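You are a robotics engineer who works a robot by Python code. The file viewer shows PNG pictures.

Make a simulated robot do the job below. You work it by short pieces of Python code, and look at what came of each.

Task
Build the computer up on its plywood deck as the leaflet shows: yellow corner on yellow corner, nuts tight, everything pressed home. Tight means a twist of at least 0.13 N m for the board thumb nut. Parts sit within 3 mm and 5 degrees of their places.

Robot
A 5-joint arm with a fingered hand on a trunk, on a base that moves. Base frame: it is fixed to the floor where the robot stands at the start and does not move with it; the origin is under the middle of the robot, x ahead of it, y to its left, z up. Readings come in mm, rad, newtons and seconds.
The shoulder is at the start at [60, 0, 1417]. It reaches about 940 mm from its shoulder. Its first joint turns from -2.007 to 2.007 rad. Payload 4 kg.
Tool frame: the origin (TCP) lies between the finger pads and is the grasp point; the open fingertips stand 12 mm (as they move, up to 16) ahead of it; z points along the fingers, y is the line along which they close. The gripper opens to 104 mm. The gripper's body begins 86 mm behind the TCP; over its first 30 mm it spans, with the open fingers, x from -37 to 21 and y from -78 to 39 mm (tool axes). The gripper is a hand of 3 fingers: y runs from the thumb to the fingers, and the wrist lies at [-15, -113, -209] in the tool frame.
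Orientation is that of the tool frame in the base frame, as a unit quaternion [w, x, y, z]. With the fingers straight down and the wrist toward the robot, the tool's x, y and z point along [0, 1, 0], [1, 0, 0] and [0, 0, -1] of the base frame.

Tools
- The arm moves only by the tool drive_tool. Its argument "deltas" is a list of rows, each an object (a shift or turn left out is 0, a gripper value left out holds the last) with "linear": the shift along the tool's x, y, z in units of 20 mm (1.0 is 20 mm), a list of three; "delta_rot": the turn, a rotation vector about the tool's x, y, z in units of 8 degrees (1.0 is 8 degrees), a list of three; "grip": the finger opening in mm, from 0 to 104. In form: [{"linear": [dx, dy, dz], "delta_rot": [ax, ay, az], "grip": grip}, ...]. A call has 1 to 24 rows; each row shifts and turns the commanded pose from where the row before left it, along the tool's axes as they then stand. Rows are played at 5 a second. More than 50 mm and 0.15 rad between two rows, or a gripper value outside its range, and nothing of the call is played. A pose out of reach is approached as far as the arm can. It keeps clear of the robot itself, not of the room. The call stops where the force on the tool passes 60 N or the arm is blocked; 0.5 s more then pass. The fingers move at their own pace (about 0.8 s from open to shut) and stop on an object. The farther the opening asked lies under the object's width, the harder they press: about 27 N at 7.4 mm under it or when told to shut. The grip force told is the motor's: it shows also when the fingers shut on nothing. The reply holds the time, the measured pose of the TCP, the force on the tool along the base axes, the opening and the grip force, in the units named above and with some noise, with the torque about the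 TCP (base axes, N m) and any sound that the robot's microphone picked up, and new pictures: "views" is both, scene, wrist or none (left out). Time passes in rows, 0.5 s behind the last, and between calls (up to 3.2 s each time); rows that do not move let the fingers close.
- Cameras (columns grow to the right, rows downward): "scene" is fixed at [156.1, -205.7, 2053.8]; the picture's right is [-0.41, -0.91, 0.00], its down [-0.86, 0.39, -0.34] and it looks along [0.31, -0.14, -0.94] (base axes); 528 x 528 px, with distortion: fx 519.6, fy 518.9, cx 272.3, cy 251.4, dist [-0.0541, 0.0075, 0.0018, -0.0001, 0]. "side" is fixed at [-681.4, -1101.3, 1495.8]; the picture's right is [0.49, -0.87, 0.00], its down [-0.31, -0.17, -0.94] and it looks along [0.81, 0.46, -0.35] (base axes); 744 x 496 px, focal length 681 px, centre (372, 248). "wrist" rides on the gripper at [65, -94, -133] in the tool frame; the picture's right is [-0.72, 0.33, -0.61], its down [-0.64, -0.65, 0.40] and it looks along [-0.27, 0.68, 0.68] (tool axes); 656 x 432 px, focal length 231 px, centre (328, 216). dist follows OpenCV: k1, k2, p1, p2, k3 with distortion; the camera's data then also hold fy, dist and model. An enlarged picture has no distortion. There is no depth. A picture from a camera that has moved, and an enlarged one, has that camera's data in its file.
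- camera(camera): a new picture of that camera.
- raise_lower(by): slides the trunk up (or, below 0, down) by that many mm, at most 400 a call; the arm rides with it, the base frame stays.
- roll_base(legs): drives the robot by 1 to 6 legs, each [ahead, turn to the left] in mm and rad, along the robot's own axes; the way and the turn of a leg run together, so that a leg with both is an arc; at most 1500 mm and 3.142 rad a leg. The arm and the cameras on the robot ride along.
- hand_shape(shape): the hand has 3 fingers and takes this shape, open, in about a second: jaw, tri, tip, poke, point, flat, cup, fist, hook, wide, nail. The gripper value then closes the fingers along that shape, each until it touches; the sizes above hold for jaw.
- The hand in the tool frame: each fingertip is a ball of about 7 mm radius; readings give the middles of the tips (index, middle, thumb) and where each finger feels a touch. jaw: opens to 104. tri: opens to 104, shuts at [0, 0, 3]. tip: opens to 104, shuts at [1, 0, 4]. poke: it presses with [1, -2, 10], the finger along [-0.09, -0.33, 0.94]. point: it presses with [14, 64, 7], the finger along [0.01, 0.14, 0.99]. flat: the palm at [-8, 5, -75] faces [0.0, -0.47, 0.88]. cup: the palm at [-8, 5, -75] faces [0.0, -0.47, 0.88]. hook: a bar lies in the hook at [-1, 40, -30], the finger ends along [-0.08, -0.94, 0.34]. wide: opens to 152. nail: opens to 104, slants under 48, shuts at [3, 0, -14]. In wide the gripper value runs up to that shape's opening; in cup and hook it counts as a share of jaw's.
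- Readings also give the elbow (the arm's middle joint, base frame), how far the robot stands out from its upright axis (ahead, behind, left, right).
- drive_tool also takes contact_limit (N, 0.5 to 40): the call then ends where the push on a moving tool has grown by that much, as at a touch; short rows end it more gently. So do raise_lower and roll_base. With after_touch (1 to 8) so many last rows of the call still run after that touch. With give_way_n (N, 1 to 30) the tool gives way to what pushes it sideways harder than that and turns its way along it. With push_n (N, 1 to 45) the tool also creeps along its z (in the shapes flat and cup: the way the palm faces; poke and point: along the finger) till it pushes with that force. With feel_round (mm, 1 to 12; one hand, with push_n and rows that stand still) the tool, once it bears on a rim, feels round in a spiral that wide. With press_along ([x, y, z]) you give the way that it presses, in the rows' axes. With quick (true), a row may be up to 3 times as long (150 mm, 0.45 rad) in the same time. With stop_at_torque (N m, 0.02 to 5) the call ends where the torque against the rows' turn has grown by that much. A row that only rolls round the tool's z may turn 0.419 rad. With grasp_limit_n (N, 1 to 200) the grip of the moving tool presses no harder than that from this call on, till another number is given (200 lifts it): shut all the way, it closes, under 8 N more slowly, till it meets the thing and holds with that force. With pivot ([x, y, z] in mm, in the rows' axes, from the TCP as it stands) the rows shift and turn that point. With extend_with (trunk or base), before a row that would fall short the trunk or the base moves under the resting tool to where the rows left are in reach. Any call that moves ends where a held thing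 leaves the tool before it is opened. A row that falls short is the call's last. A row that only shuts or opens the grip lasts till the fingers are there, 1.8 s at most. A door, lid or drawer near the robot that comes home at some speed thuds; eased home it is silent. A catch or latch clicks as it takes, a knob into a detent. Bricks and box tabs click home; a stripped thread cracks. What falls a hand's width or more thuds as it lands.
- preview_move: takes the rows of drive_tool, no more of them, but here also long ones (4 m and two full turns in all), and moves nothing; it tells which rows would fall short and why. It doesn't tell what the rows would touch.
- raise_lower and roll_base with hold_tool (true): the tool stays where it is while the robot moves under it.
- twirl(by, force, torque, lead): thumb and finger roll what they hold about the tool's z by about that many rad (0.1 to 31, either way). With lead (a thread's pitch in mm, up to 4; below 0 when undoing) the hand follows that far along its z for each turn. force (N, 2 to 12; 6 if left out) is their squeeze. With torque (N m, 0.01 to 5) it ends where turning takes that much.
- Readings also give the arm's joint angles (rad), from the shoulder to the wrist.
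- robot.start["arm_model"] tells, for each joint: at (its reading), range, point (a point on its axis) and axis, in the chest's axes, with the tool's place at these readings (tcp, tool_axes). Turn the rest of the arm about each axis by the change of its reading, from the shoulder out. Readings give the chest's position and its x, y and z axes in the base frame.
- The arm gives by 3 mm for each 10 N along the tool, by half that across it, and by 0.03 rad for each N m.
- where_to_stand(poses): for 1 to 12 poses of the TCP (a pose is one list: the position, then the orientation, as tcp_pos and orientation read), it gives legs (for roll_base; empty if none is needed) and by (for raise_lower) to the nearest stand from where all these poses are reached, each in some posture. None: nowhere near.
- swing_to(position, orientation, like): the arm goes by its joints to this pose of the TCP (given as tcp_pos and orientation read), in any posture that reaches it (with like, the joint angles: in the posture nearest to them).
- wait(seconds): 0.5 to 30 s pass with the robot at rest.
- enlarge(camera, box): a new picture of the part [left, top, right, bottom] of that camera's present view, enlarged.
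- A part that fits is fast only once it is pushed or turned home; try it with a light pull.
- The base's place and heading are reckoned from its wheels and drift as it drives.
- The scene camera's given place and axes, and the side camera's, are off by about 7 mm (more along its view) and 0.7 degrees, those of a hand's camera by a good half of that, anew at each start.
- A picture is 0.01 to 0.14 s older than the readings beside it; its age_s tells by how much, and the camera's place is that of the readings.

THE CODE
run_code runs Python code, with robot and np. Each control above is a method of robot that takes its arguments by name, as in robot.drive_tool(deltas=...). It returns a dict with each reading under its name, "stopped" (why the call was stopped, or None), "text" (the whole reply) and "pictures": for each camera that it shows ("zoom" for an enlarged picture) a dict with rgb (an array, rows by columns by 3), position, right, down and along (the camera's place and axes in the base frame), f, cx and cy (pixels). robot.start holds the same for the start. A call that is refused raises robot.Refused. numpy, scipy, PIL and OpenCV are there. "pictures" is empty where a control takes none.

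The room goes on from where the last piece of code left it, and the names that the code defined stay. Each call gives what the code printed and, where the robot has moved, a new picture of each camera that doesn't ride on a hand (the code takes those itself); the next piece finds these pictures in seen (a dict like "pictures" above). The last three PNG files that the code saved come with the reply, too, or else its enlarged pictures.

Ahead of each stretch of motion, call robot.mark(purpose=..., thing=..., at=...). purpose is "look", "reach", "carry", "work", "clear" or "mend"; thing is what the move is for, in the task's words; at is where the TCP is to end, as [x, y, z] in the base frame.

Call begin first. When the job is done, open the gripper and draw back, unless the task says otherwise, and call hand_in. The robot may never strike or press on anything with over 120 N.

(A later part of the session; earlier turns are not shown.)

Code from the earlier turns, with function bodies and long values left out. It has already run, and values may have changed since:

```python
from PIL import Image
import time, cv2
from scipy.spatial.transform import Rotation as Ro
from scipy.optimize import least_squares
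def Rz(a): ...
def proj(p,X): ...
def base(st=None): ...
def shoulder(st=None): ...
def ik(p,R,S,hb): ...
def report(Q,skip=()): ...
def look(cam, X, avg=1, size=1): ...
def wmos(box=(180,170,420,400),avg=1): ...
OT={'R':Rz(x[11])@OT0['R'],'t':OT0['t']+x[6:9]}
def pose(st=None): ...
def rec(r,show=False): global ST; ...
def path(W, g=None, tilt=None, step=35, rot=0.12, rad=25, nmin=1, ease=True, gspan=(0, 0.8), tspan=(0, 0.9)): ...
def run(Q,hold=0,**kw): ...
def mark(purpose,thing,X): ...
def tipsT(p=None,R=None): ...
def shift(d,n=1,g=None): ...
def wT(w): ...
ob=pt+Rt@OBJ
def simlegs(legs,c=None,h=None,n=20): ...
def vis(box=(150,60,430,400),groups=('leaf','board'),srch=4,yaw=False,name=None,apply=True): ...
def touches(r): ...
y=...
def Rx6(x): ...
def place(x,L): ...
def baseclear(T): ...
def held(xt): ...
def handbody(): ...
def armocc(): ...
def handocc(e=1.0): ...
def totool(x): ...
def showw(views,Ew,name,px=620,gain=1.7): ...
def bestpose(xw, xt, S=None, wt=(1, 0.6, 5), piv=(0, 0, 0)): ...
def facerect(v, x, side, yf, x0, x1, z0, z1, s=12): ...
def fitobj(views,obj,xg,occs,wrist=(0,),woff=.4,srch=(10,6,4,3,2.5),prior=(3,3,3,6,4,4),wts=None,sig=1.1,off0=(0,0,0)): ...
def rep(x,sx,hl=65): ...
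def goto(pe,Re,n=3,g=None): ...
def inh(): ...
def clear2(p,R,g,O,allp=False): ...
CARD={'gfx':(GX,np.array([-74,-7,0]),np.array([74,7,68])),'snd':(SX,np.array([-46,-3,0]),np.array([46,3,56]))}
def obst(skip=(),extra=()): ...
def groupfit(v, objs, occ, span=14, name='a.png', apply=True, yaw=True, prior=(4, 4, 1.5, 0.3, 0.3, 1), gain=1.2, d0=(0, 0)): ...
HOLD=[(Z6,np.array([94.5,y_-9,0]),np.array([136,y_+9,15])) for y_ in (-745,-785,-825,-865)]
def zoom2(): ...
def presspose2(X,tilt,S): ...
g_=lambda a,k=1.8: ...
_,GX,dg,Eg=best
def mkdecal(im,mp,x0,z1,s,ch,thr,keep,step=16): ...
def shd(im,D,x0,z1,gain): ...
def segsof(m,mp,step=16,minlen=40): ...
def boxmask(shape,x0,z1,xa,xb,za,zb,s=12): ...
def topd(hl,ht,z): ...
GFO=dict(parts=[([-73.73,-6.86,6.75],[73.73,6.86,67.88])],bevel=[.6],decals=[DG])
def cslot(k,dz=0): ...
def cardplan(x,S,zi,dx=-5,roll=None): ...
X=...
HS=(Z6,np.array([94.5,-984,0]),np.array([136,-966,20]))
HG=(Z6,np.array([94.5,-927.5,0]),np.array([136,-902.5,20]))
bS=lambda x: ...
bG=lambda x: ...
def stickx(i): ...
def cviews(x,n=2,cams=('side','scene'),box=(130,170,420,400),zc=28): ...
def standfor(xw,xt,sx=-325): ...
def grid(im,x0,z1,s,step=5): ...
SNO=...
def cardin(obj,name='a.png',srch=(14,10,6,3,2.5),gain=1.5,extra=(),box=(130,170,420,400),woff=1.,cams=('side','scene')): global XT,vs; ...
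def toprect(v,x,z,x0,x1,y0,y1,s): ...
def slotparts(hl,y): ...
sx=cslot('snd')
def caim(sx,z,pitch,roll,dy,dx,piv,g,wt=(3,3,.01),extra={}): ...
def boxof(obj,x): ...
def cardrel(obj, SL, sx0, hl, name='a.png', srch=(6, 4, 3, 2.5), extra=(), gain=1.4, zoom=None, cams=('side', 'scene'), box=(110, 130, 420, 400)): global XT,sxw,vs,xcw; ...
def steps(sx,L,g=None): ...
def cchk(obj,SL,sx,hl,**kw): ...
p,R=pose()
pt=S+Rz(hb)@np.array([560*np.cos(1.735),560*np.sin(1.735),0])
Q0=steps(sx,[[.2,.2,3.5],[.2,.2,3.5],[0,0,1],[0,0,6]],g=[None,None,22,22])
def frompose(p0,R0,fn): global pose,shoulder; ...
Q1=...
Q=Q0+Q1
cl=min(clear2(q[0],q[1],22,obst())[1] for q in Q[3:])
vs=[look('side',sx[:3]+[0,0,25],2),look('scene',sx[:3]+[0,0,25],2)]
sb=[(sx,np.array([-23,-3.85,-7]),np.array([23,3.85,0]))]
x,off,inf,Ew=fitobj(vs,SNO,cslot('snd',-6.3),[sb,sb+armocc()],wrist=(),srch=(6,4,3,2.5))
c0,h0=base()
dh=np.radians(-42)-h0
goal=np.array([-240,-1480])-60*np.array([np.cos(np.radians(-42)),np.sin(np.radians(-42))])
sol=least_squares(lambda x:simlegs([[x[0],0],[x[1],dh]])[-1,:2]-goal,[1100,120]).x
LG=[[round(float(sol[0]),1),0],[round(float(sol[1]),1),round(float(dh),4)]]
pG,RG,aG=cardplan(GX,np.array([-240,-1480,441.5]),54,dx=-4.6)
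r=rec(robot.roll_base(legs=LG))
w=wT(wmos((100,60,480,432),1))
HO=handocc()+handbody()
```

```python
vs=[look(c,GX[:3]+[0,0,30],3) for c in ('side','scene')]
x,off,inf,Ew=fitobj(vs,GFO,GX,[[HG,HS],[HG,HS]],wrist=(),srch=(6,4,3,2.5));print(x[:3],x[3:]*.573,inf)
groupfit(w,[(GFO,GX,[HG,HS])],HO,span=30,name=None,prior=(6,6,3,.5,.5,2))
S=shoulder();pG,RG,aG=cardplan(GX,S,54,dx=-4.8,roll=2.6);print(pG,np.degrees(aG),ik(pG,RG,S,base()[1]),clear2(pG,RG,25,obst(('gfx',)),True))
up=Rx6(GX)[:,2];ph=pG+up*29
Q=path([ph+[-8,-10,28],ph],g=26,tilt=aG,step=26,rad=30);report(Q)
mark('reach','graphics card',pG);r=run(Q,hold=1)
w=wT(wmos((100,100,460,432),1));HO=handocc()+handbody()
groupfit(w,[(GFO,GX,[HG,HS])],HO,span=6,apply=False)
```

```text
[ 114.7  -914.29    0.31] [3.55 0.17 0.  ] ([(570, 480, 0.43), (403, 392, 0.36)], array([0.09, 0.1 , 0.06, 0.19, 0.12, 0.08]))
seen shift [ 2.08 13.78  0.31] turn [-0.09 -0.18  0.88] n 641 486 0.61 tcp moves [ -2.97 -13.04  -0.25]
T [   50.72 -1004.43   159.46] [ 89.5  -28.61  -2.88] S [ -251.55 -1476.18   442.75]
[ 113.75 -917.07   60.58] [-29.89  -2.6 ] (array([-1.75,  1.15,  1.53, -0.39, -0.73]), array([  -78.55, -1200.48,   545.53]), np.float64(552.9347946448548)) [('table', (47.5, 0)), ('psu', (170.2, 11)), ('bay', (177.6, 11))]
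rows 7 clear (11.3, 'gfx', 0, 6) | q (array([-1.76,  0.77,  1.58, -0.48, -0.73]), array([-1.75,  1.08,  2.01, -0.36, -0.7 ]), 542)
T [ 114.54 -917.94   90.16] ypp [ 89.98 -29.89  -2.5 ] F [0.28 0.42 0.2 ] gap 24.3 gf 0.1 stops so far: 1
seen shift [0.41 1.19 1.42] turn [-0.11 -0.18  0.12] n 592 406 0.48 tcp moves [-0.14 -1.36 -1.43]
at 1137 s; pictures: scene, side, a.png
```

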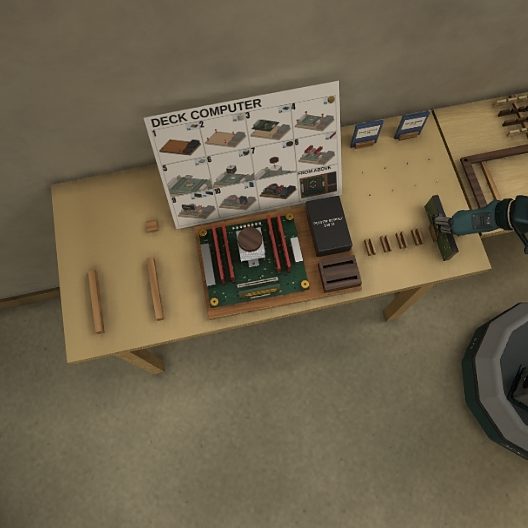

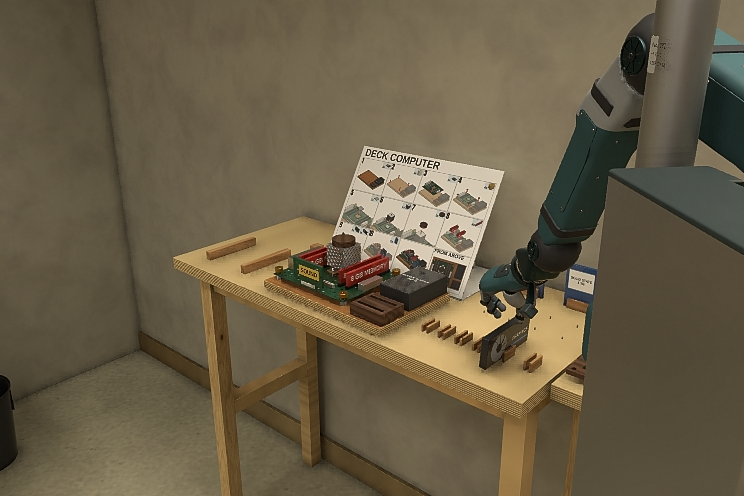

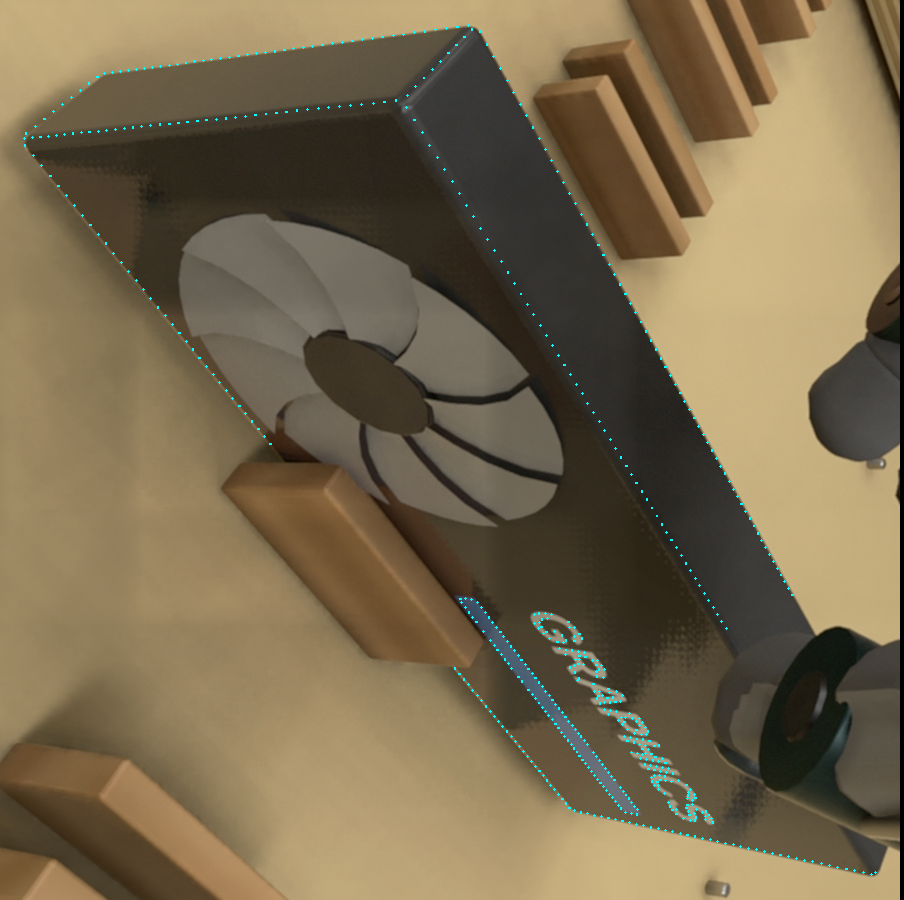

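```python
OT['t']=OT['t']+np.array([-.1,-1.2,-1.3])
print(((tipsT()-GX[:3])@Rx6(GX)).round(1))
S=shoulder();pG,RG,aG=cardplan(GX,S,54,dx=-4.8,roll=2.6)
r=run(goto(pG+[0,.5,0],RG,4),hold=1,contact_limit=4);print(r['stopped'],touches(r));tp=(tipsT()-GX[:3])@Rx6(GX);print(tp.round(1))
if not r['stopped'] and abs((tp[0,1]+tp[2,1])/2-.3)<2.2:
    r=rec(robot.drive_tool(deltas=[{'grip':0},{},{}],grasp_limit_n=15));print(touches(r),((tipsT()-GX[:3])@Rx6(GX)).round(1))
vs=cviews(GX,box=(110,100,430,410),zc=35);HO=handocc()+handbody()
x,off,inf,Ew=fitobj(vs,GFO,GX,[HO+[HG],HO+[HG,HS],HO+[HG]+armocc()],srch=(10,6,3,2.5),woff=1.);print(x[:3],x[3:]*.573,off,inf);showw(vs,Ew,'a.png',px=660,gain=1.7);XT=totool(x+np.r_[off,0,0,0]);print(XT[0],np.degrees(Ro.from_matrix(XT[1]).as_euler('xyz')))
```

```text
[[ -3.7  21.2  81.9]
 [ 10.3  20.2  90.9]
 [  1.1 -19.5  87.2]]
T [ 112.72 -917.86   60.43] ypp [ 89.99 -29.71  -2.55] F [ 0.21 -0.19  0.3 ] gap 24.3 gf 0.1 stops so far: 1
None None
[[ -5.4  20.7  53.4]
 [  8.6  19.7  62.4]
 [ -0.6 -19.9  58.7]]
T [ 113.82 -918.74   59.49] ypp [ 89.96 -29.72  -2.4 ] F [ 0.41 -0.18  1.  ] gap 9.4 gf 14.6 mean force: [-0.16, 0.02, 0.04] touch: [[5.7, 8.3, 3.6], [-10.3, 7.4, 4.4], [-0.2, -7.4, 3.3]] stops so far: 1
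[[5.7, 8.3, 3.6], [-10.3, 7.4, 4.4], [-0.2, -7.4, 3.3]] [[ -3.9  10.9  52.8]
 [  9.9  11.7  61.1]
 [  0.7 -13.7  57.5]]
[ 114.92 -914.44   -0.14] [ 2.45 -0.34 -0.16] [ 1.33 -0.24 -1.28] ([(182, 125, 0.58), (308, 202, 0.58), (304, 277, 0.45)], array([0.1 , 0.08, 0.08, 0.18, 0.08, 0.08]))
[28.15  1.51 54.21] [ 179.98  -29.38 -179.87]
at 1140 s; pictures: scene, side, a.png
```

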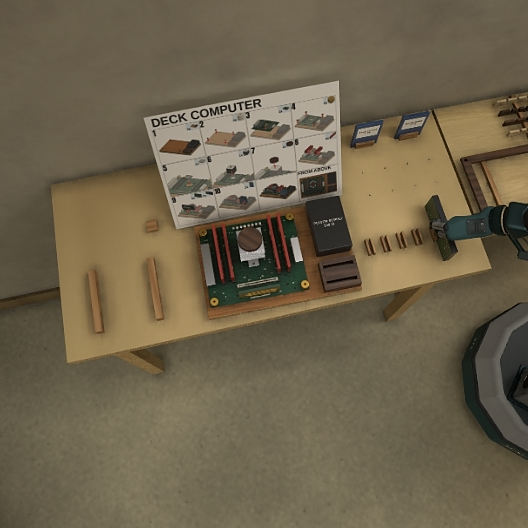

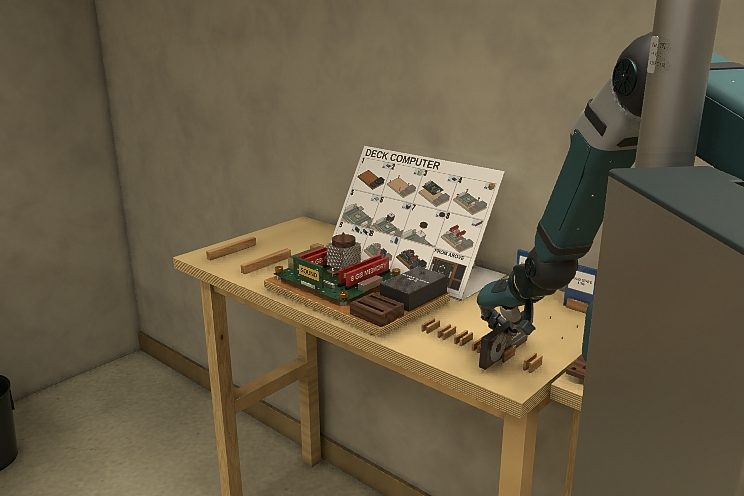

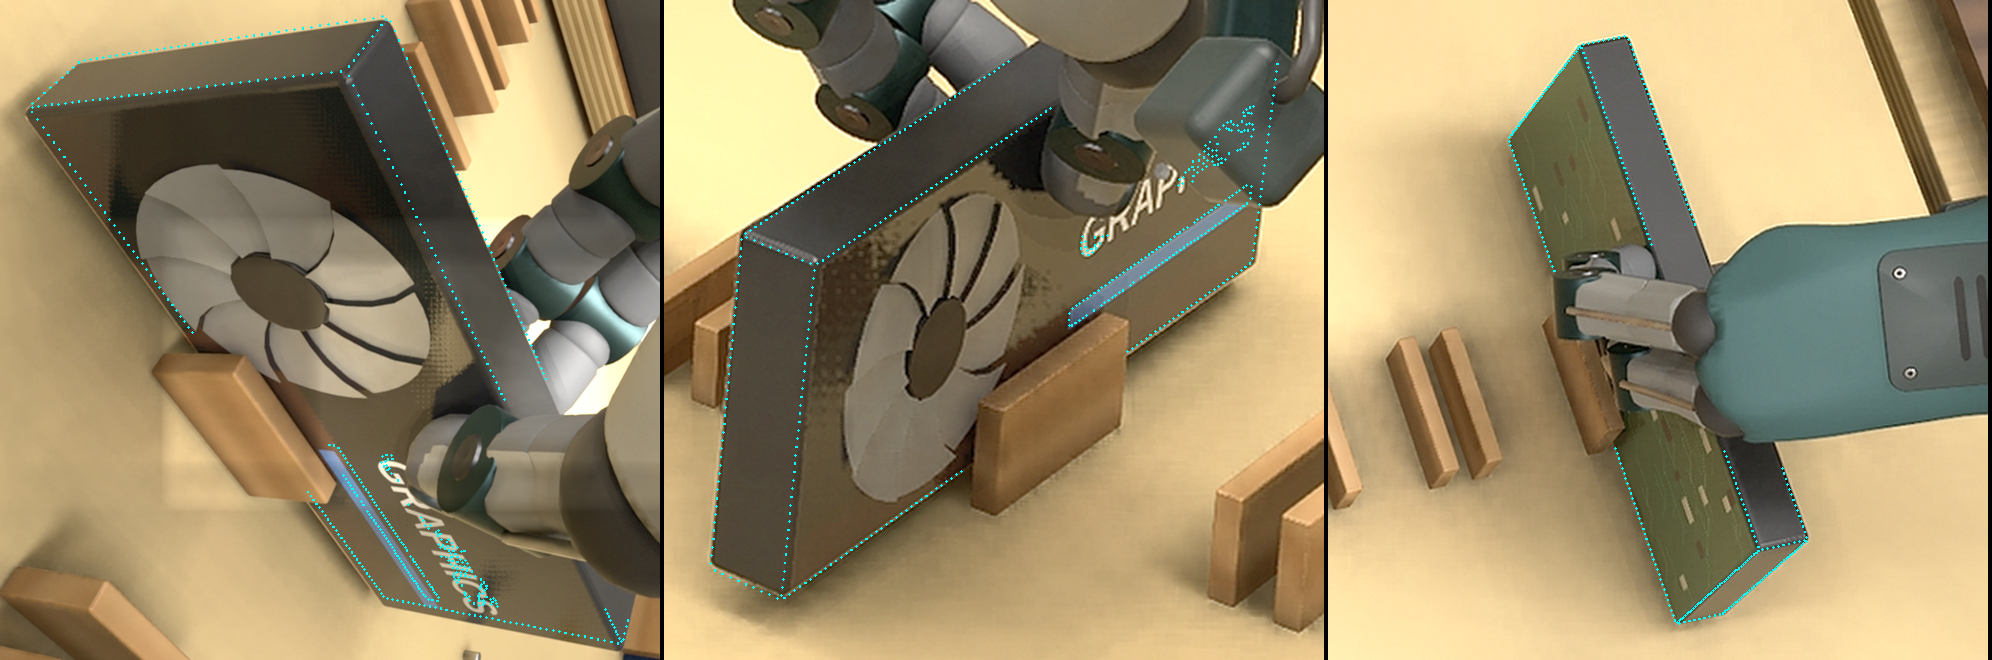

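```python
x1,_,inf,Ew=fitobj(vs[:1],GFO,x+np.r_[off,0,0,0],[HO+[HG]],srch=(24,16,10,6,3,2.5),woff=.01,prior=(3,3,3,2,2,2));print(x1[:3],x1[3:]*.573,inf)
showw(vs[:1],Ew,'a.png',px=1000,gain=1.5)
x2=x.copy()
Image.fromarray(np.vstack([np.hstack([grid(np.clip(facerect(v_,xx_,0,yf,-48,-18,21,51,s=16)[0]*1.6,0,255).astype(np.uint8),-48,51,16) for yf in (-7,-8.5,-10)]) for v_,xx_ in ((vs[0],x1),(vs[1],x2))])).save('b.png')
```

```text
[ 115.74 -916.7    -0.82] [ 2.12 -0.24 -0.26] ([(451, 362, 0.51)], array([0.11, 0.07, 0.09, 0.19, 0.08, 0.09]))
at 1140 s; pictures: a.png, b.png
```

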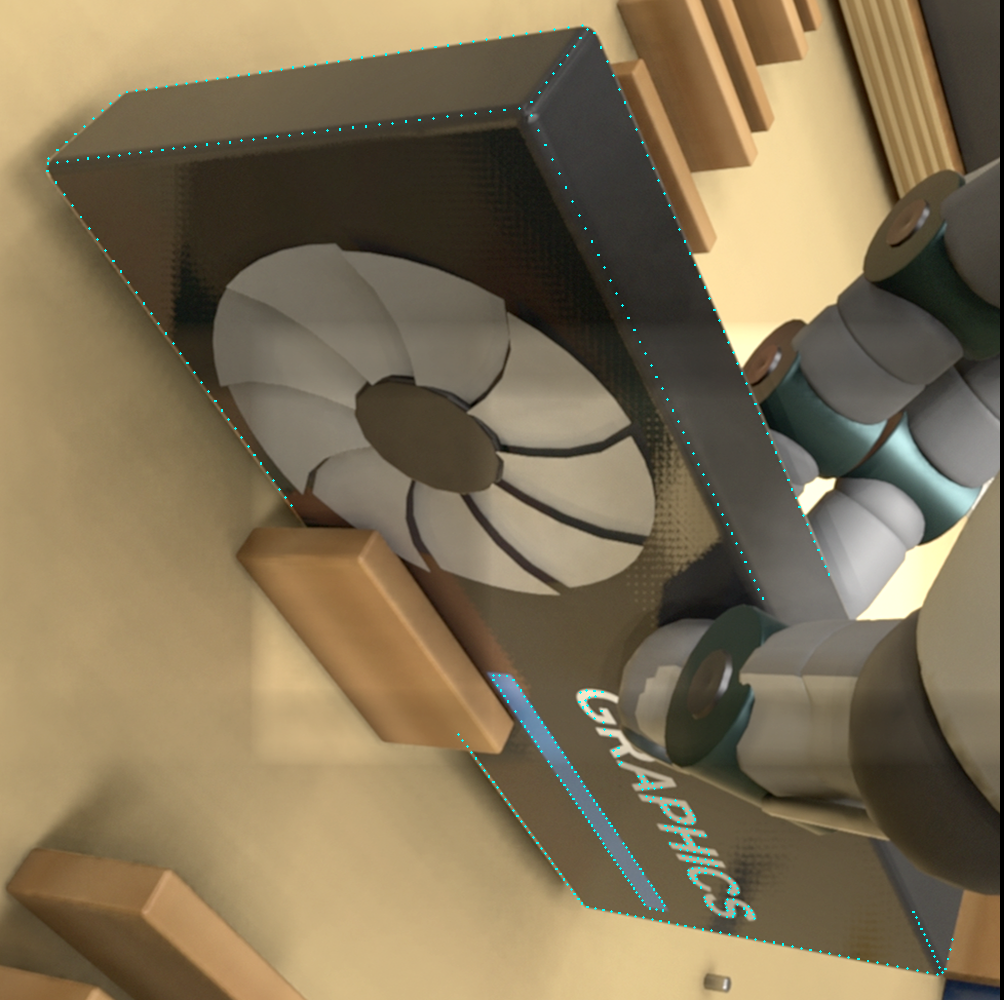

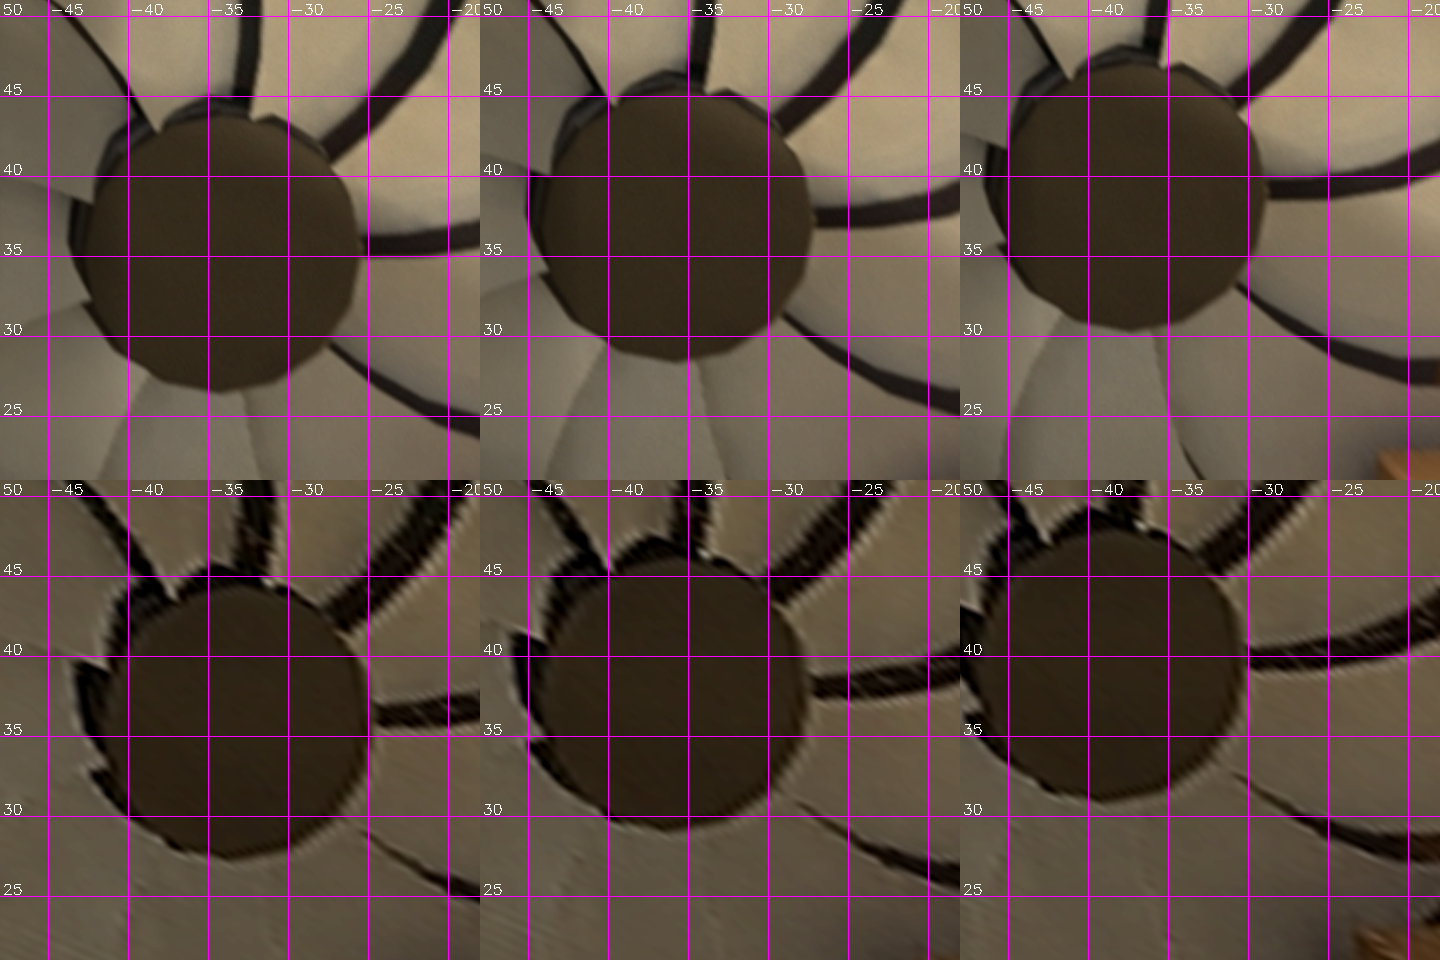

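```python
XT=totool(x1);sl=cslot('gfx');xw=cslot('gfx',4);h1=np.radians(-90)
Sn=standfor(xw,XT,-318);pe,Re,ae,er=bestpose(xw,XT,Sn);rel=Rz(-h1)@(pe-Sn);pc=shoulder()+Rz(base()[1])@rel;pc[2]=170;print(Sn,pe,np.degrees(ae),pc)
p,R=pose();up=Rx6(held(XT))[:,2]
Q=shift(up*5)+path([p+up*28,p+[4,-28,98],pc],tilt=ae,step=36,rad=45,tspan=(.2,.9))
print(len(Q),[np.round(q[0]).tolist() for q in Q[:7]]);report(Q,('gfx',))
mark('carry','graphics card',pe)
r=run(Q,grasp_limit_n=15);print(r['stopped'],touches(r))
xg=held(XT);w=wT(wmos((110,100,430,410),1));HO=handocc()+handbody()
x,off,inf,Ew=fitobj([w],GFO,xg,[HO],srch=(24,16,10,6,3,2.5),woff=.01);print((x-xg)[:3].round(2),((x-xg)[3:]*.573).round(2),inf);showw([w],Ew,'a.png',px=1000,gain=1.5)
im,_=facerect(w,x,0,-.78,-50,50,-4,10,s=18);Image.fromarray(grid(np.clip(im*1.5,0,255).astype(np.uint8),-50,10,18)).save('b.png')
```

```text
[-318.   -171.78  441.5 ] [  78.8  -458.84  106.95] [-29.47  -0.29] [  228.06 -1379.02   170.  ]
18 [[114.0, -919.0, 64.0], [114.0, -920.0, 78.0], [115.0, -929.0, 112.0], [118.0, -945.0, 142.0], [125.0, -975.0, 157.0], [133.0, -1008.0, 159.0], [142.0, -1041.0, 160.0]]
rows 18 clear (30.3, 'snd', 16, 0) | q (array([-1.75,  0.62,  1.54, -0.58, -0.75]), array([-0.97,  1.14,  2.29, -0.33, -0.73]), 551)
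T [  228.21 -1378.81   167.97] ypp [ 45.68 -29.51  -0.43] F [ 1.27  0.57 -2.1 ] gap 9.3 gf 15.2 touch: [[7.0, 8.6, 3.6], [-10.8, 7.7, 3.7], [0.8, -6.6, 3.3]] stops so far: 1
None [[7.0, 8.6, 3.6], [-10.8, 7.7, 3.7], [0.8, -6.6, 3.3]]
[-1.42 -1.41  0.03] [-2.09  0.25  1.01] ([(466, 375, 0.53)], array([0.15, 0.07, 0.11, 0.17, 0.13, 0.1 ]))
at 1144 s; pictures: scene, side, a.png, b.png
```

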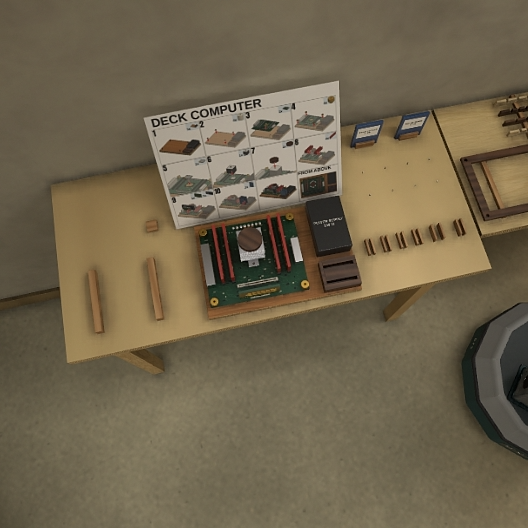

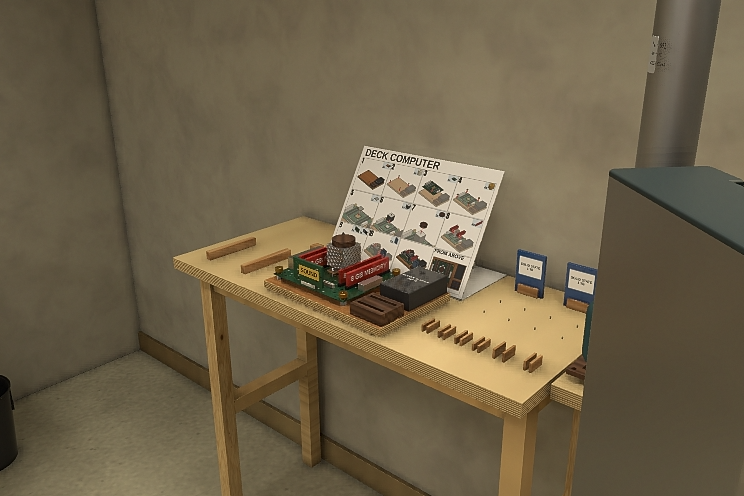

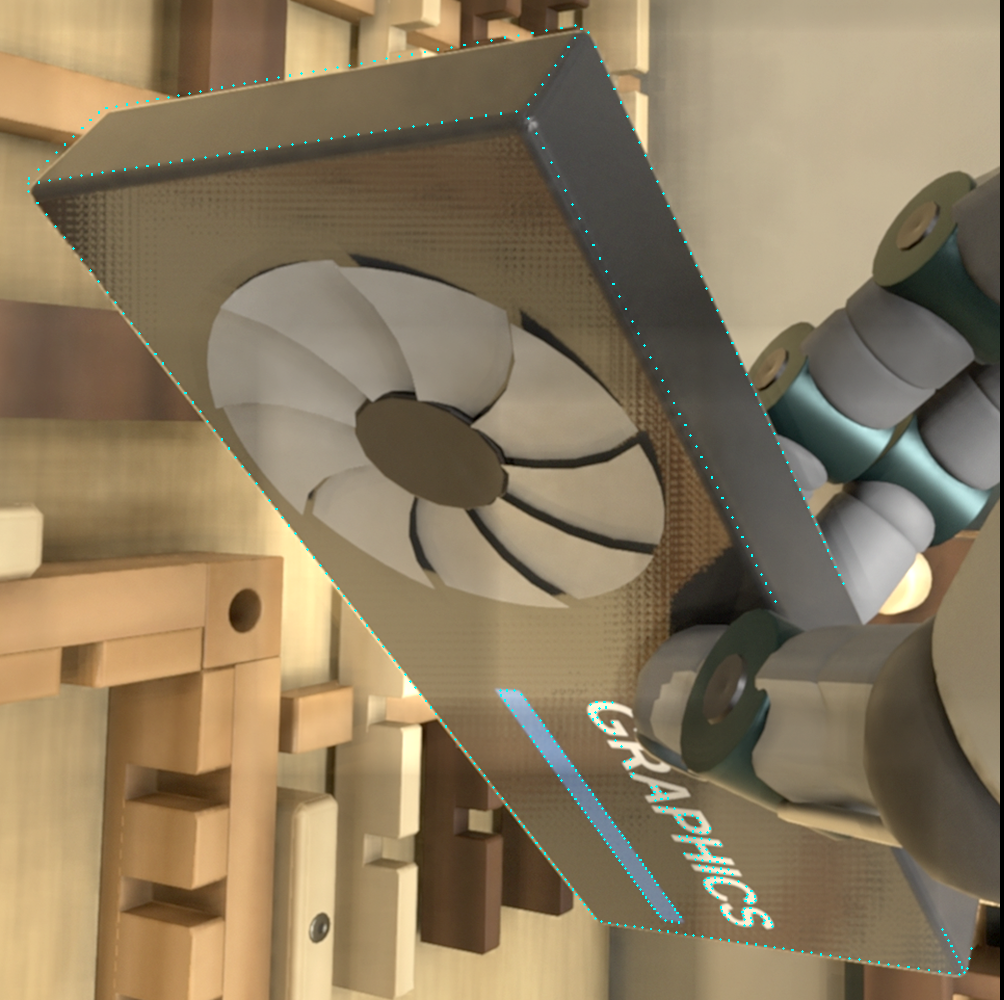

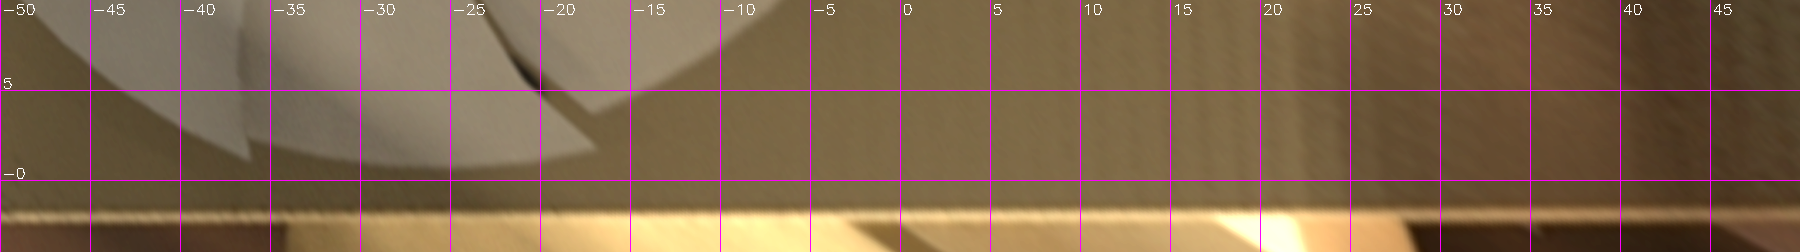

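```python
XT=totool(x);CARD.pop('gfx');HOLD.append(HG)
Sn=standfor(cslot('gfx',4),XT,-318);pe,Re,ae,er=bestpose(cslot('gfx',4),XT,Sn);print(Sn,pe,np.degrees(ae))
c0,h0=base();dh=np.radians(-90)-h0;goal=Sn[:2]+[-5,60-45]
sol=least_squares(lambda x:simlegs([[x[1],dh],[x[0],0]])[-1,:2]-goal,[-1100,-120]).x
LG=[[round(float(sol[1]),1),round(float(dh),4)],[round(float(sol[0]),1),0]];print(LG,baseclear(simlegs(LG)),held(XT))
mark('carry','graphics card',pe)
r=rec(robot.roll_base(legs=LG));print(r['stopped'],base(),shoulder())
if not r['stopped']:
    q=vis((100,0,480,330),srch=18,yaw=True);q=vis((100,0,480,330),srch=4,yaw=True);print(base(),shoulder(),pose()[0])
    x,off,Ew=cardin(GFO,srch=(24,16,10,6,3,2.5),box=(110,100,430,410))
```

```text
[-318.   -178.44  441.5 ] [  78.72 -459.46  106.97] [-28.91  -2.26]
[[-69.8, -0.8281], [-1211.3, 0]] {'legL': 68, 'legR': 55, 'bin': 553, 'wall': 430} [  227.98 -1381.43   107.65    -3.43     0.27   -75.97]
T [  84.35 -506.46  168.94] ypp [ -1.82 -29.58  -0.46] F [ 0.28  0.32 -1.3 ] gap 9.5 gf 15.2 touch: [[7.0, 8.1, 4.0], [-10.6, 8.3, 3.4], [0.1, -6.5, 2.6]] stops so far: 1
None (array([-309.27, -158.05,  442.15]), np.float64(-1.57248057952637)) [-309.1  -217.66  442.15]
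n 167 inl 166 med px 0.43 sd [0.1  0.15 0.24] [0.02 0.04 0.02]
moved [-5.79 -1.57  0.03] [ 0.17  0.23 -0.34] S [-313.19 -216.93  442.18]
n 167 inl 166 med px 0.43 sd [0.1  0.16 0.24] [0.02 0.04 0.02]
moved [-0.  0. -0.] [ 0.17  0.23 -0.  ] S [-313.19 -216.93  442.18]
(array([-313.01, -157.32,  442.18]), np.float64(-1.578341480987426)) [-313.19 -216.93  442.18] [  78.56 -508.03  168.97]
[  76.42 -509.25  107.84] [ -2.39   1.32 -92.27] off [ 0.21 -1.07  0.25] ([(547, 390, 0.75), (525, 497, 0.32), (420, 330, 0.54)], array([0.07, 0.08, 0.07, 0.08, 0.12, 0.07]))
slip [ 0.14 -0.63 -0.56] [-0.48  0.37 -0.91]
[27.99 -2.33 54.1 ] [ 177.15  -28.85 -179.88]
at 1153 s; pictures: scene, side, a.png
```

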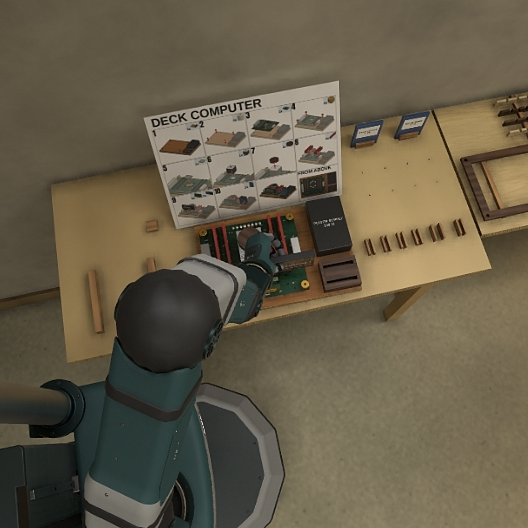

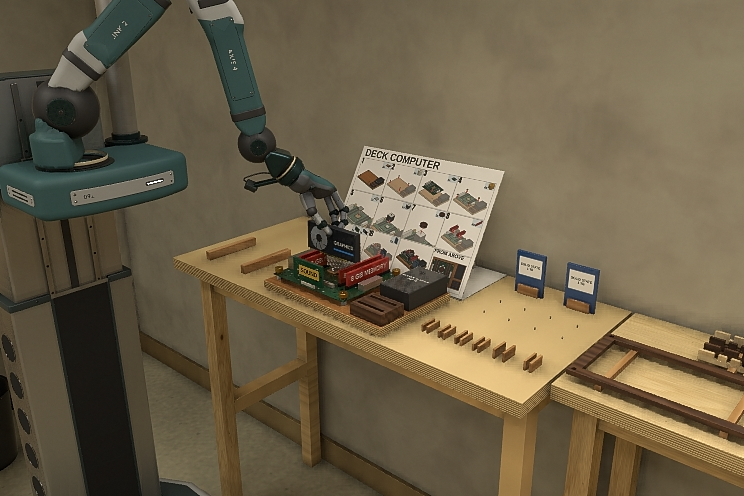

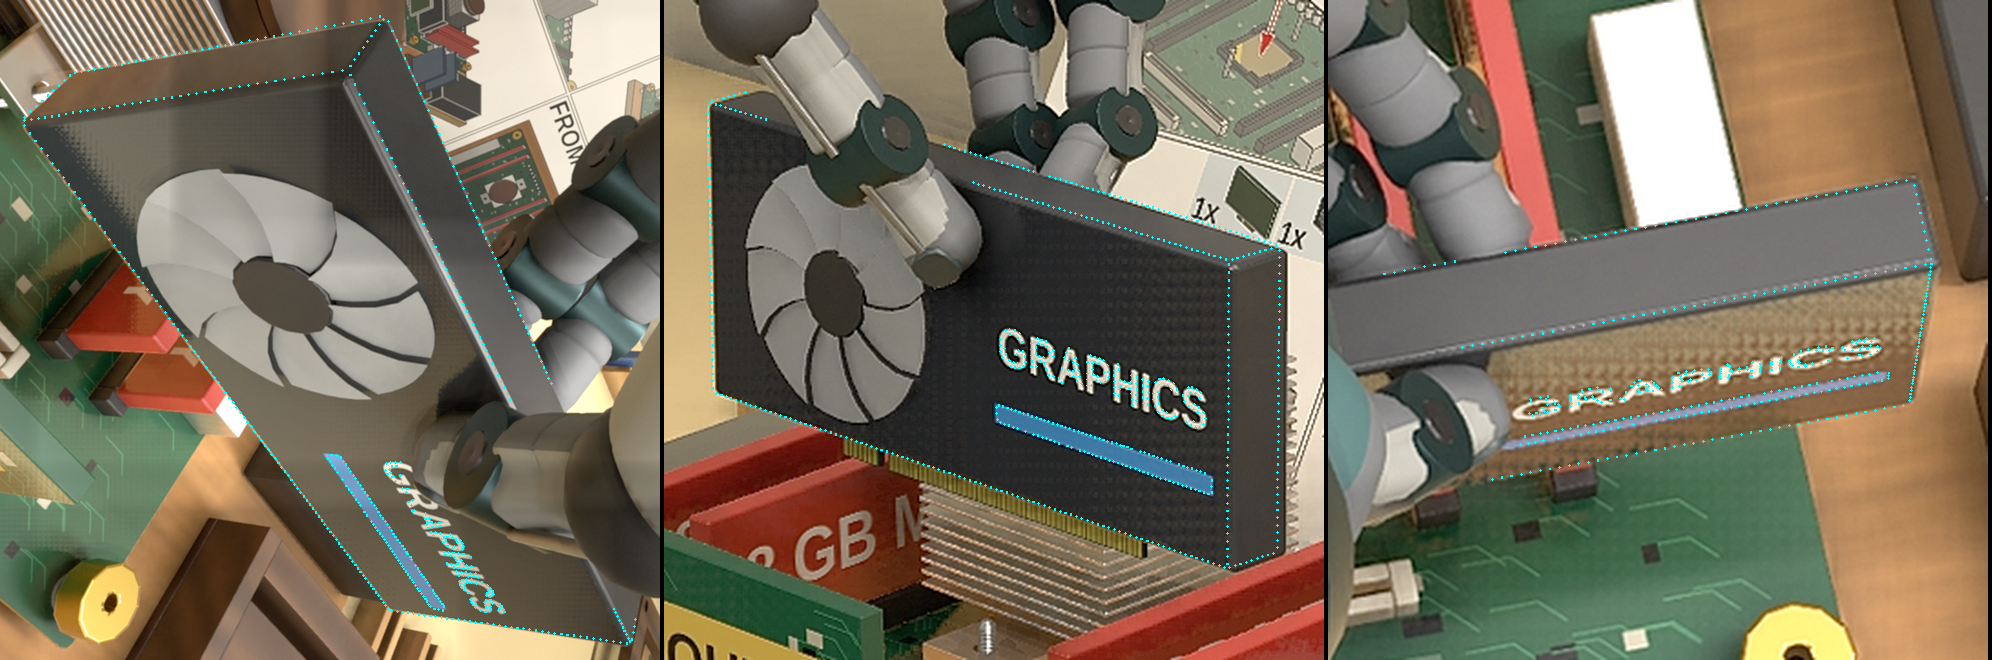

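```python
VG=vs;xG=x.copy();offG=off.copy()
sv=look('side',place(x,[0,0,30]),8)
a=grid(np.clip(facerect(sv,x,0,-.78,-50,50,-4,10,s=18)[0]*1.6,0,255).astype(np.uint8),-50,10,18)
ims=[]
for v_,xx in ((sv,x),(vs[0],x+np.r_[off,0,0,0]),(vs[2],x)):
    ims.append(np.hstack([grid(np.clip(facerect(v_,xx,0,-6.86,x0_,x0_+15,z0_,z0_+12,s=30)[0]*1.8,0,255).astype(np.uint8),x0_,z0_+12,30,step=2) for x0_,z0_ in ((-80,2),(-80,61),(65,2),(65,61))]))
Image.fromarray(np.vstack([a]+ims)).save('a.png')
print((place(x,[0,0,0])-sv['position'])@Rx6(x))
```

```text
[-1012.25   942.24  -478.47]
at 1153 s; pictures: a.png
```

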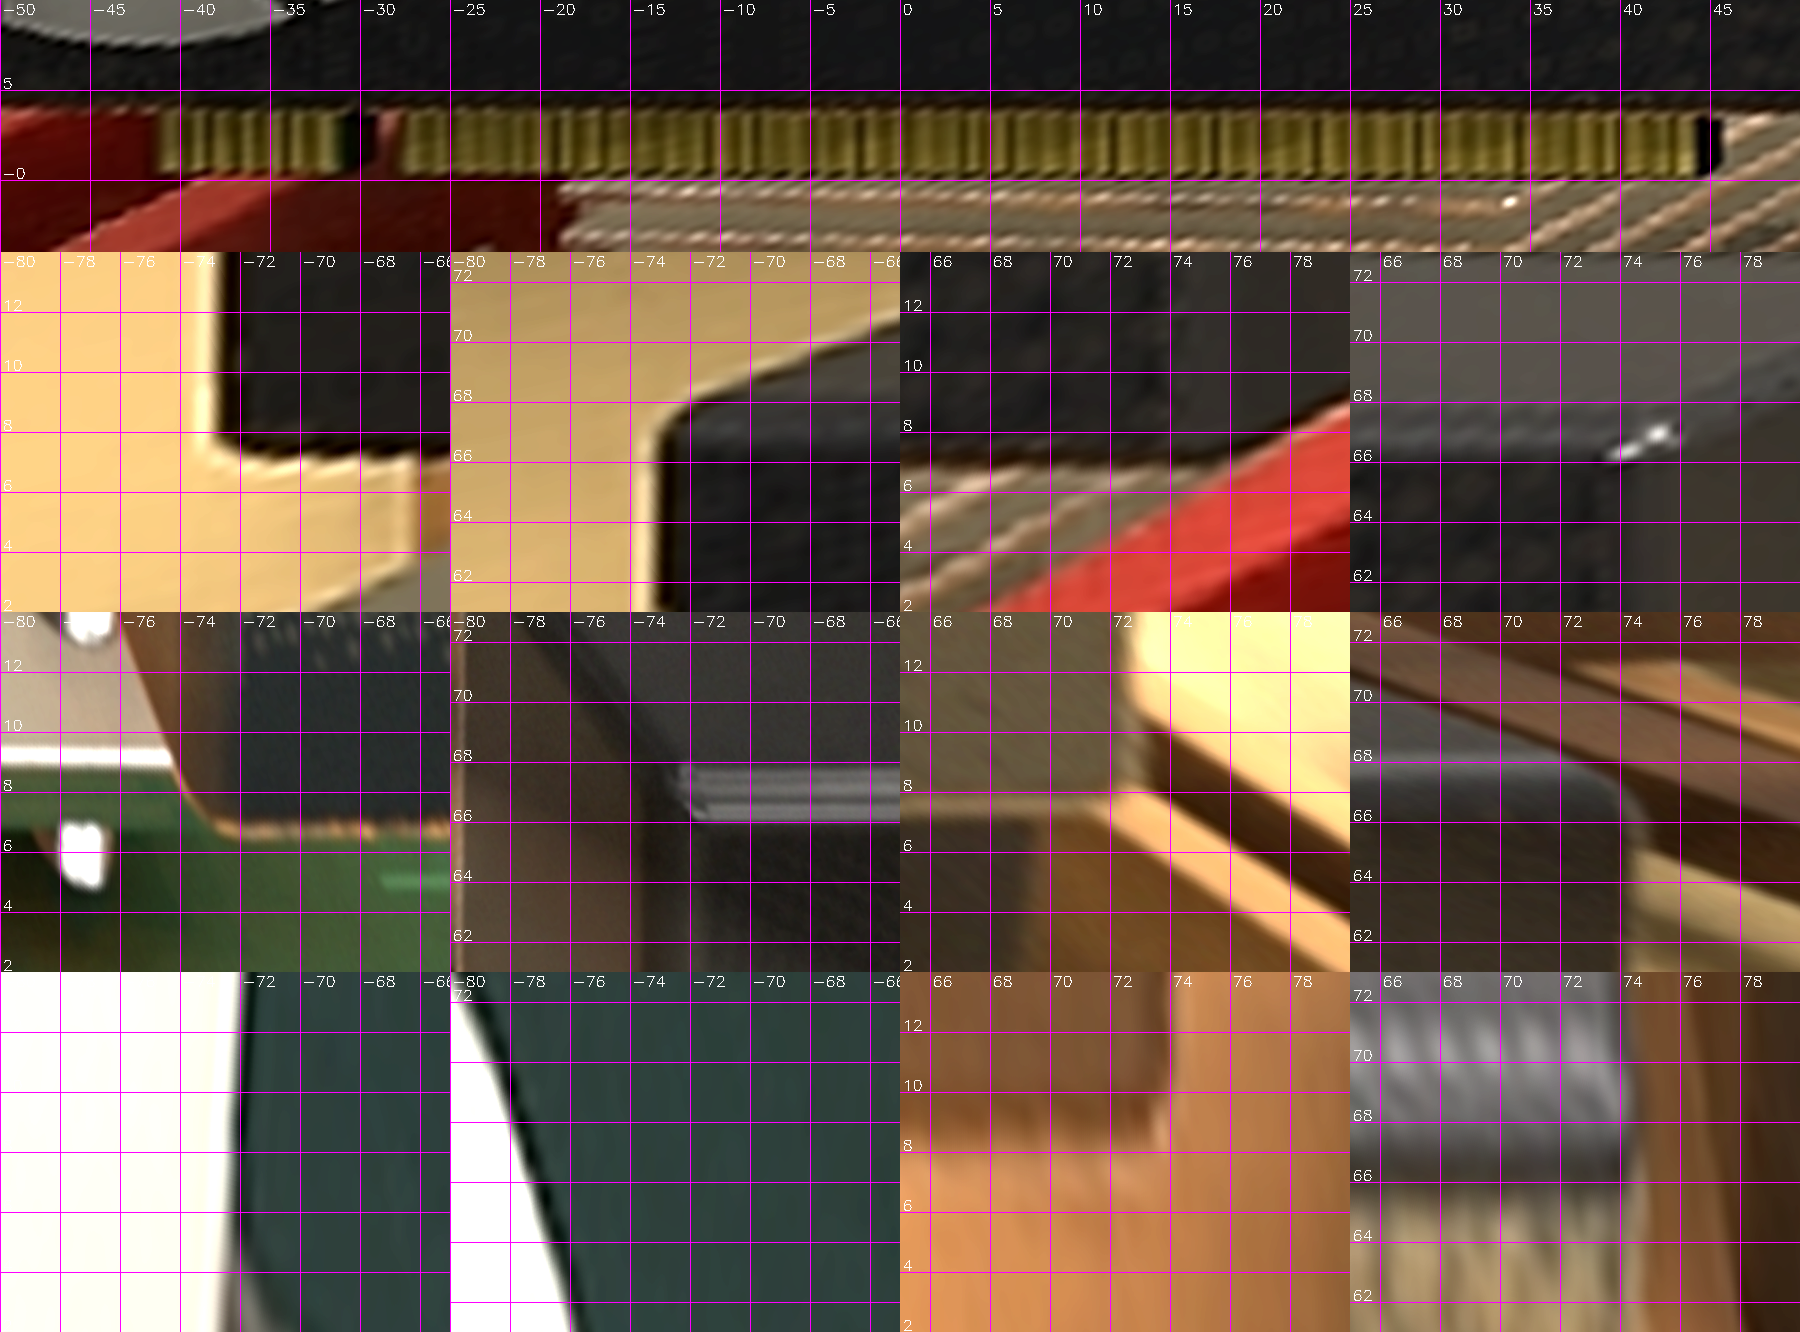

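```python
def silfeats(hl,ht,z0,z1,rb,x,v,occ,step=2.):
    # points on the silhouette of a rounded box, as seen from v; N points out of the outline
    c=(v['position']-x[:3])@Rx6(x);lo=np.array([-hl,-ht,z0])+rb;hi=np.array([hl,ht,z1])-rb;P=[];T=[];N=[]
    for ax in range(3):
        a,b=[i for i in range(3) if i!=ax]
        for sa in (0,1):
            for sb in (0,1):
                e=np.zeros(3);e[a]=(lo,hi)[sa][a];e[b]=(lo,hi)[sb][b];na=2*sa-1;nb=2*sb-1;d=c-e;d[ax]=0
                if (d[a]*na>0)==(d[b]*nb>0): continue
                n=np.zeros(3);n[a]=-d[b];n[b]=d[a];n/=np.linalg.norm(n)
                if n[a]*na+n[b]*nb<0: n=-n
                for t in np.arange(lo[ax]+1,hi[ax],step):
                    p_=e.copy();p_[ax]=t;P.append(p_+rb*n);T.append(np.eye(3)[ax]);N.append(n)
    return np.array(P),np.array(T),np.array(N)
def hidden(Pw,cam,occ):
    h=np.zeros(len(Pw),bool)
    for xo,lo,hi in occ:
        Rm=Rx6(xo);a=(Pw-xo[:3])@Rm;b=(cam-xo[:3])@Rm;d=b-a;d[abs(d)<1e-9]=1e-9;t1=(lo-a)/d;t2=(hi-a)/d
        tn=np.minimum(t1,t2).max(1);tf=np.maximum(t1,t2).min(1);h|=(tf>np.maximum(tn,0))&(tn<1)
    return h
def edgeobs(v,Pw,Tw,sr,sig=1.):
    G=cv2.GaussianBlur(v['rgb'].astype(np.float32),(0,0),sig);uv=proj(v,Pw);t=proj(v,Pw+Tw*.1)-uv;t/=np.linalg.norm(t,axis=1)[:,None]+1e-12;n=np.c_[-t[:,1],t[:,0]]
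    ds=np.arange(-sr-1,sr+1.01,.2);Pn=(uv[:,None]+ds[None,:,None]*n[:,None]).astype(np.float32)
    prof=cv2.remap(G,Pn[...,0],Pn[...,1],cv2.INTER_CUBIC,borderMode=cv2.BORDER_REPLICATE);gr=np.linalg.norm(prof[:,6:]-prof[:,:-6],axis=2);j=gr.argmax(1)
    ins=(uv>3).all(1)&(uv[:,0]<G.shape[1]-3)&(uv[:,1]<G.shape[0]-3)
    return uv+n*ds[j+3][:,None],n,(j>1)&(j<gr.shape[1]-2)&(gr.max(1)>4)&ins
HO=handocc()+handbody();VV=[vs[0],sv,vs[2]];OC=[HO,HO,HO+armocc()];print(len(HO),[type(a) for a in HO[0]])
def silfit(rb,y0):
    y=y0.copy()
    X=lambda y,vi:np.r_[xG[:3]+y[:3]+(y[6:9] if vi==0 else 0),Ro.from_matrix(Ro.from_rotvec(y[3:6]/100).as_matrix()@Rx6(xG)).as_rotvec()*100]
    for sr in (9,6,4,3):
        ob=[]
        for vi,v in enumerate(VV):
            P,T,N=silfeats(y[9],y[10],y[11],y[12],rb,X(y,vi),v,None);Pw=place(X(y,vi),P);u,n,ok=edgeobs(v,Pw,T@Rx6(X(y,vi)).T,sr if vi==0 else max(2.5,sr*.6));ok&=~hidden(Pw,v['position'],OC[vi]);ob.append((y.copy(),P,N,u,n,ok))
        def res(y):
            o=[]
            for vi,v in enumerate(VV):
                yo,P,N,u,n,ok=ob[vi];Q=P.copy();Q[:,0]*=y[9]/yo[9];Q[:,1]*=y[10]/yo[10];Q[:,2]=y[11]+(P[:,2]-yo[11])*(y[12]-y[11])/(yo[12]-yo[11]);o.append(((proj(v,place(X(y,vi),Q))-u)*n).sum(1)[ok])
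            return np.concatenate(o+[y[6:9]/.6,[(y[11]-6.85)*30]])
        s_=least_squares(res,y,loss='cauchy',f_scale=.6);y=s_.x
    return y,np.median(abs(s_.fun)),(abs(s_.fun)<1).mean(),X,ob
for rb in (.6,1.,1.5,2.):
    y,m,fr,X,ob=silfit(rb,np.r_[np.zeros(6),offG,74,7,6.85,68]);print(rb,y.round(2),round(m,2),round(fr,2))
y,m,fr,X,ob=silfit(1.5,np.r_[np.zeros(6),offG,74,7,6.85,68]);showw(VV,[[place(X(y,vi),ob[vi][1][ob[vi][5]])] for vi in range(3)],'a.png',px=660,gain=1.5)
```

```text
63 [<class 'numpy.ndarray'>, <class 'numpy.float64'>]
Traceback (most recent call last):
  File "code466", line 43, in <module>
    y,m,fr,X,ob=silfit(rb,np.r_[np.zeros(6),offG,74,7,6.85,68]);print(rb,y.round(2),round(m,2),round(fr,2))
                ~~~~~~^^^^^^^^^^^^^^^^^^^^^^^^^^^^^^^^^^^^^^^^^
  File "code466", line 34, in silfit
    P,T,N=silfeats(y[9],y[10],y[11],y[12],rb,X(y,vi),v,None);Pw=place(X(y,vi),P);u,n,ok=edgeobs(v,Pw,T@Rx6(X(y,vi)).T,sr if vi==0 else max(2.5,sr*.6));ok&=~hidden(Pw,v['position'],OC[vi]);ob.append((y.copy(),P,N,u,n,ok))
                                                                                                                                                            ~~~~~~^^^^^^^^^^^^^^^^^^^^^^^^^
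  File "code466", line 17, in hidden
    for xo,lo,hi in occ:
        ^^^^^^^^
ValueError: not enough values to unpack (expected 3, got 2)
at 1153 s; pictures: none, as the robot has not moved
```

```python
def hidden(Pw,cam,occ):
    h=np.zeros(len(Pw),bool)
    for o in occ:
        if len(o)==2:
            d=cam-Pw;t=np.clip(((o[0]-Pw)*d).sum(1)/(d*d).sum(1),0,1);h|=np.linalg.norm(Pw+d*t[:,None]-o[0],axis=1)<o[1];continue
        xo,lo,hi=o;Rm=Rx6(xo);a=(Pw-xo[:3])@Rm;b=(cam-xo[:3])@Rm;d=b-a;d[abs(d)<1e-9]=1e-9;t1=(lo-a)/d;t2=(hi-a)/d
        tn=np.minimum(t1,t2).max(1);tf=np.maximum(t1,t2).min(1);h|=(tf>np.maximum(tn,0))&(tn<1)
    return h
for rb in (.6,1.,1.5,2.):
    y,m,fr,X,ob=silfit(rb,np.r_[np.zeros(6),offG,74,7,6.85,68]);print(rb,y.round(2),round(m,2),round(fr,2))
y,m,fr,X,ob=silfit(1.5,np.r_[np.zeros(6),offG,74,7,6.85,68]);showw(VV,[[place(X(y,vi),ob[vi][1][ob[vi][5]])] for vi in range(3)],'a.png',px=660,gain=1.5)
```

```text
0.6 [ 0.77 -0.62 -0.21  0.54 -1.17  0.43  0.05 -0.73  0.09 73.79  7.26  6.85 67.72] 0.28 0.87
1.0 [ 0.72 -0.62 -0.33  0.59 -1.1   0.48 -0.02 -0.65  0.18 73.91  7.32  6.85 67.99] 0.28 0.86
1.5 [ 0.69 -0.64 -0.42  0.68 -1.14  0.56 -0.09 -0.46  0.34 73.98  7.46  6.85 68.24] 0.29 0.85
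2.0 [ 0.69 -0.6  -0.57  0.66 -1.09  0.54 -0.06 -0.57  0.24 74.15  7.58  6.85 68.49] 0.27 0.86
at 1153 s; pictures: a.png
```

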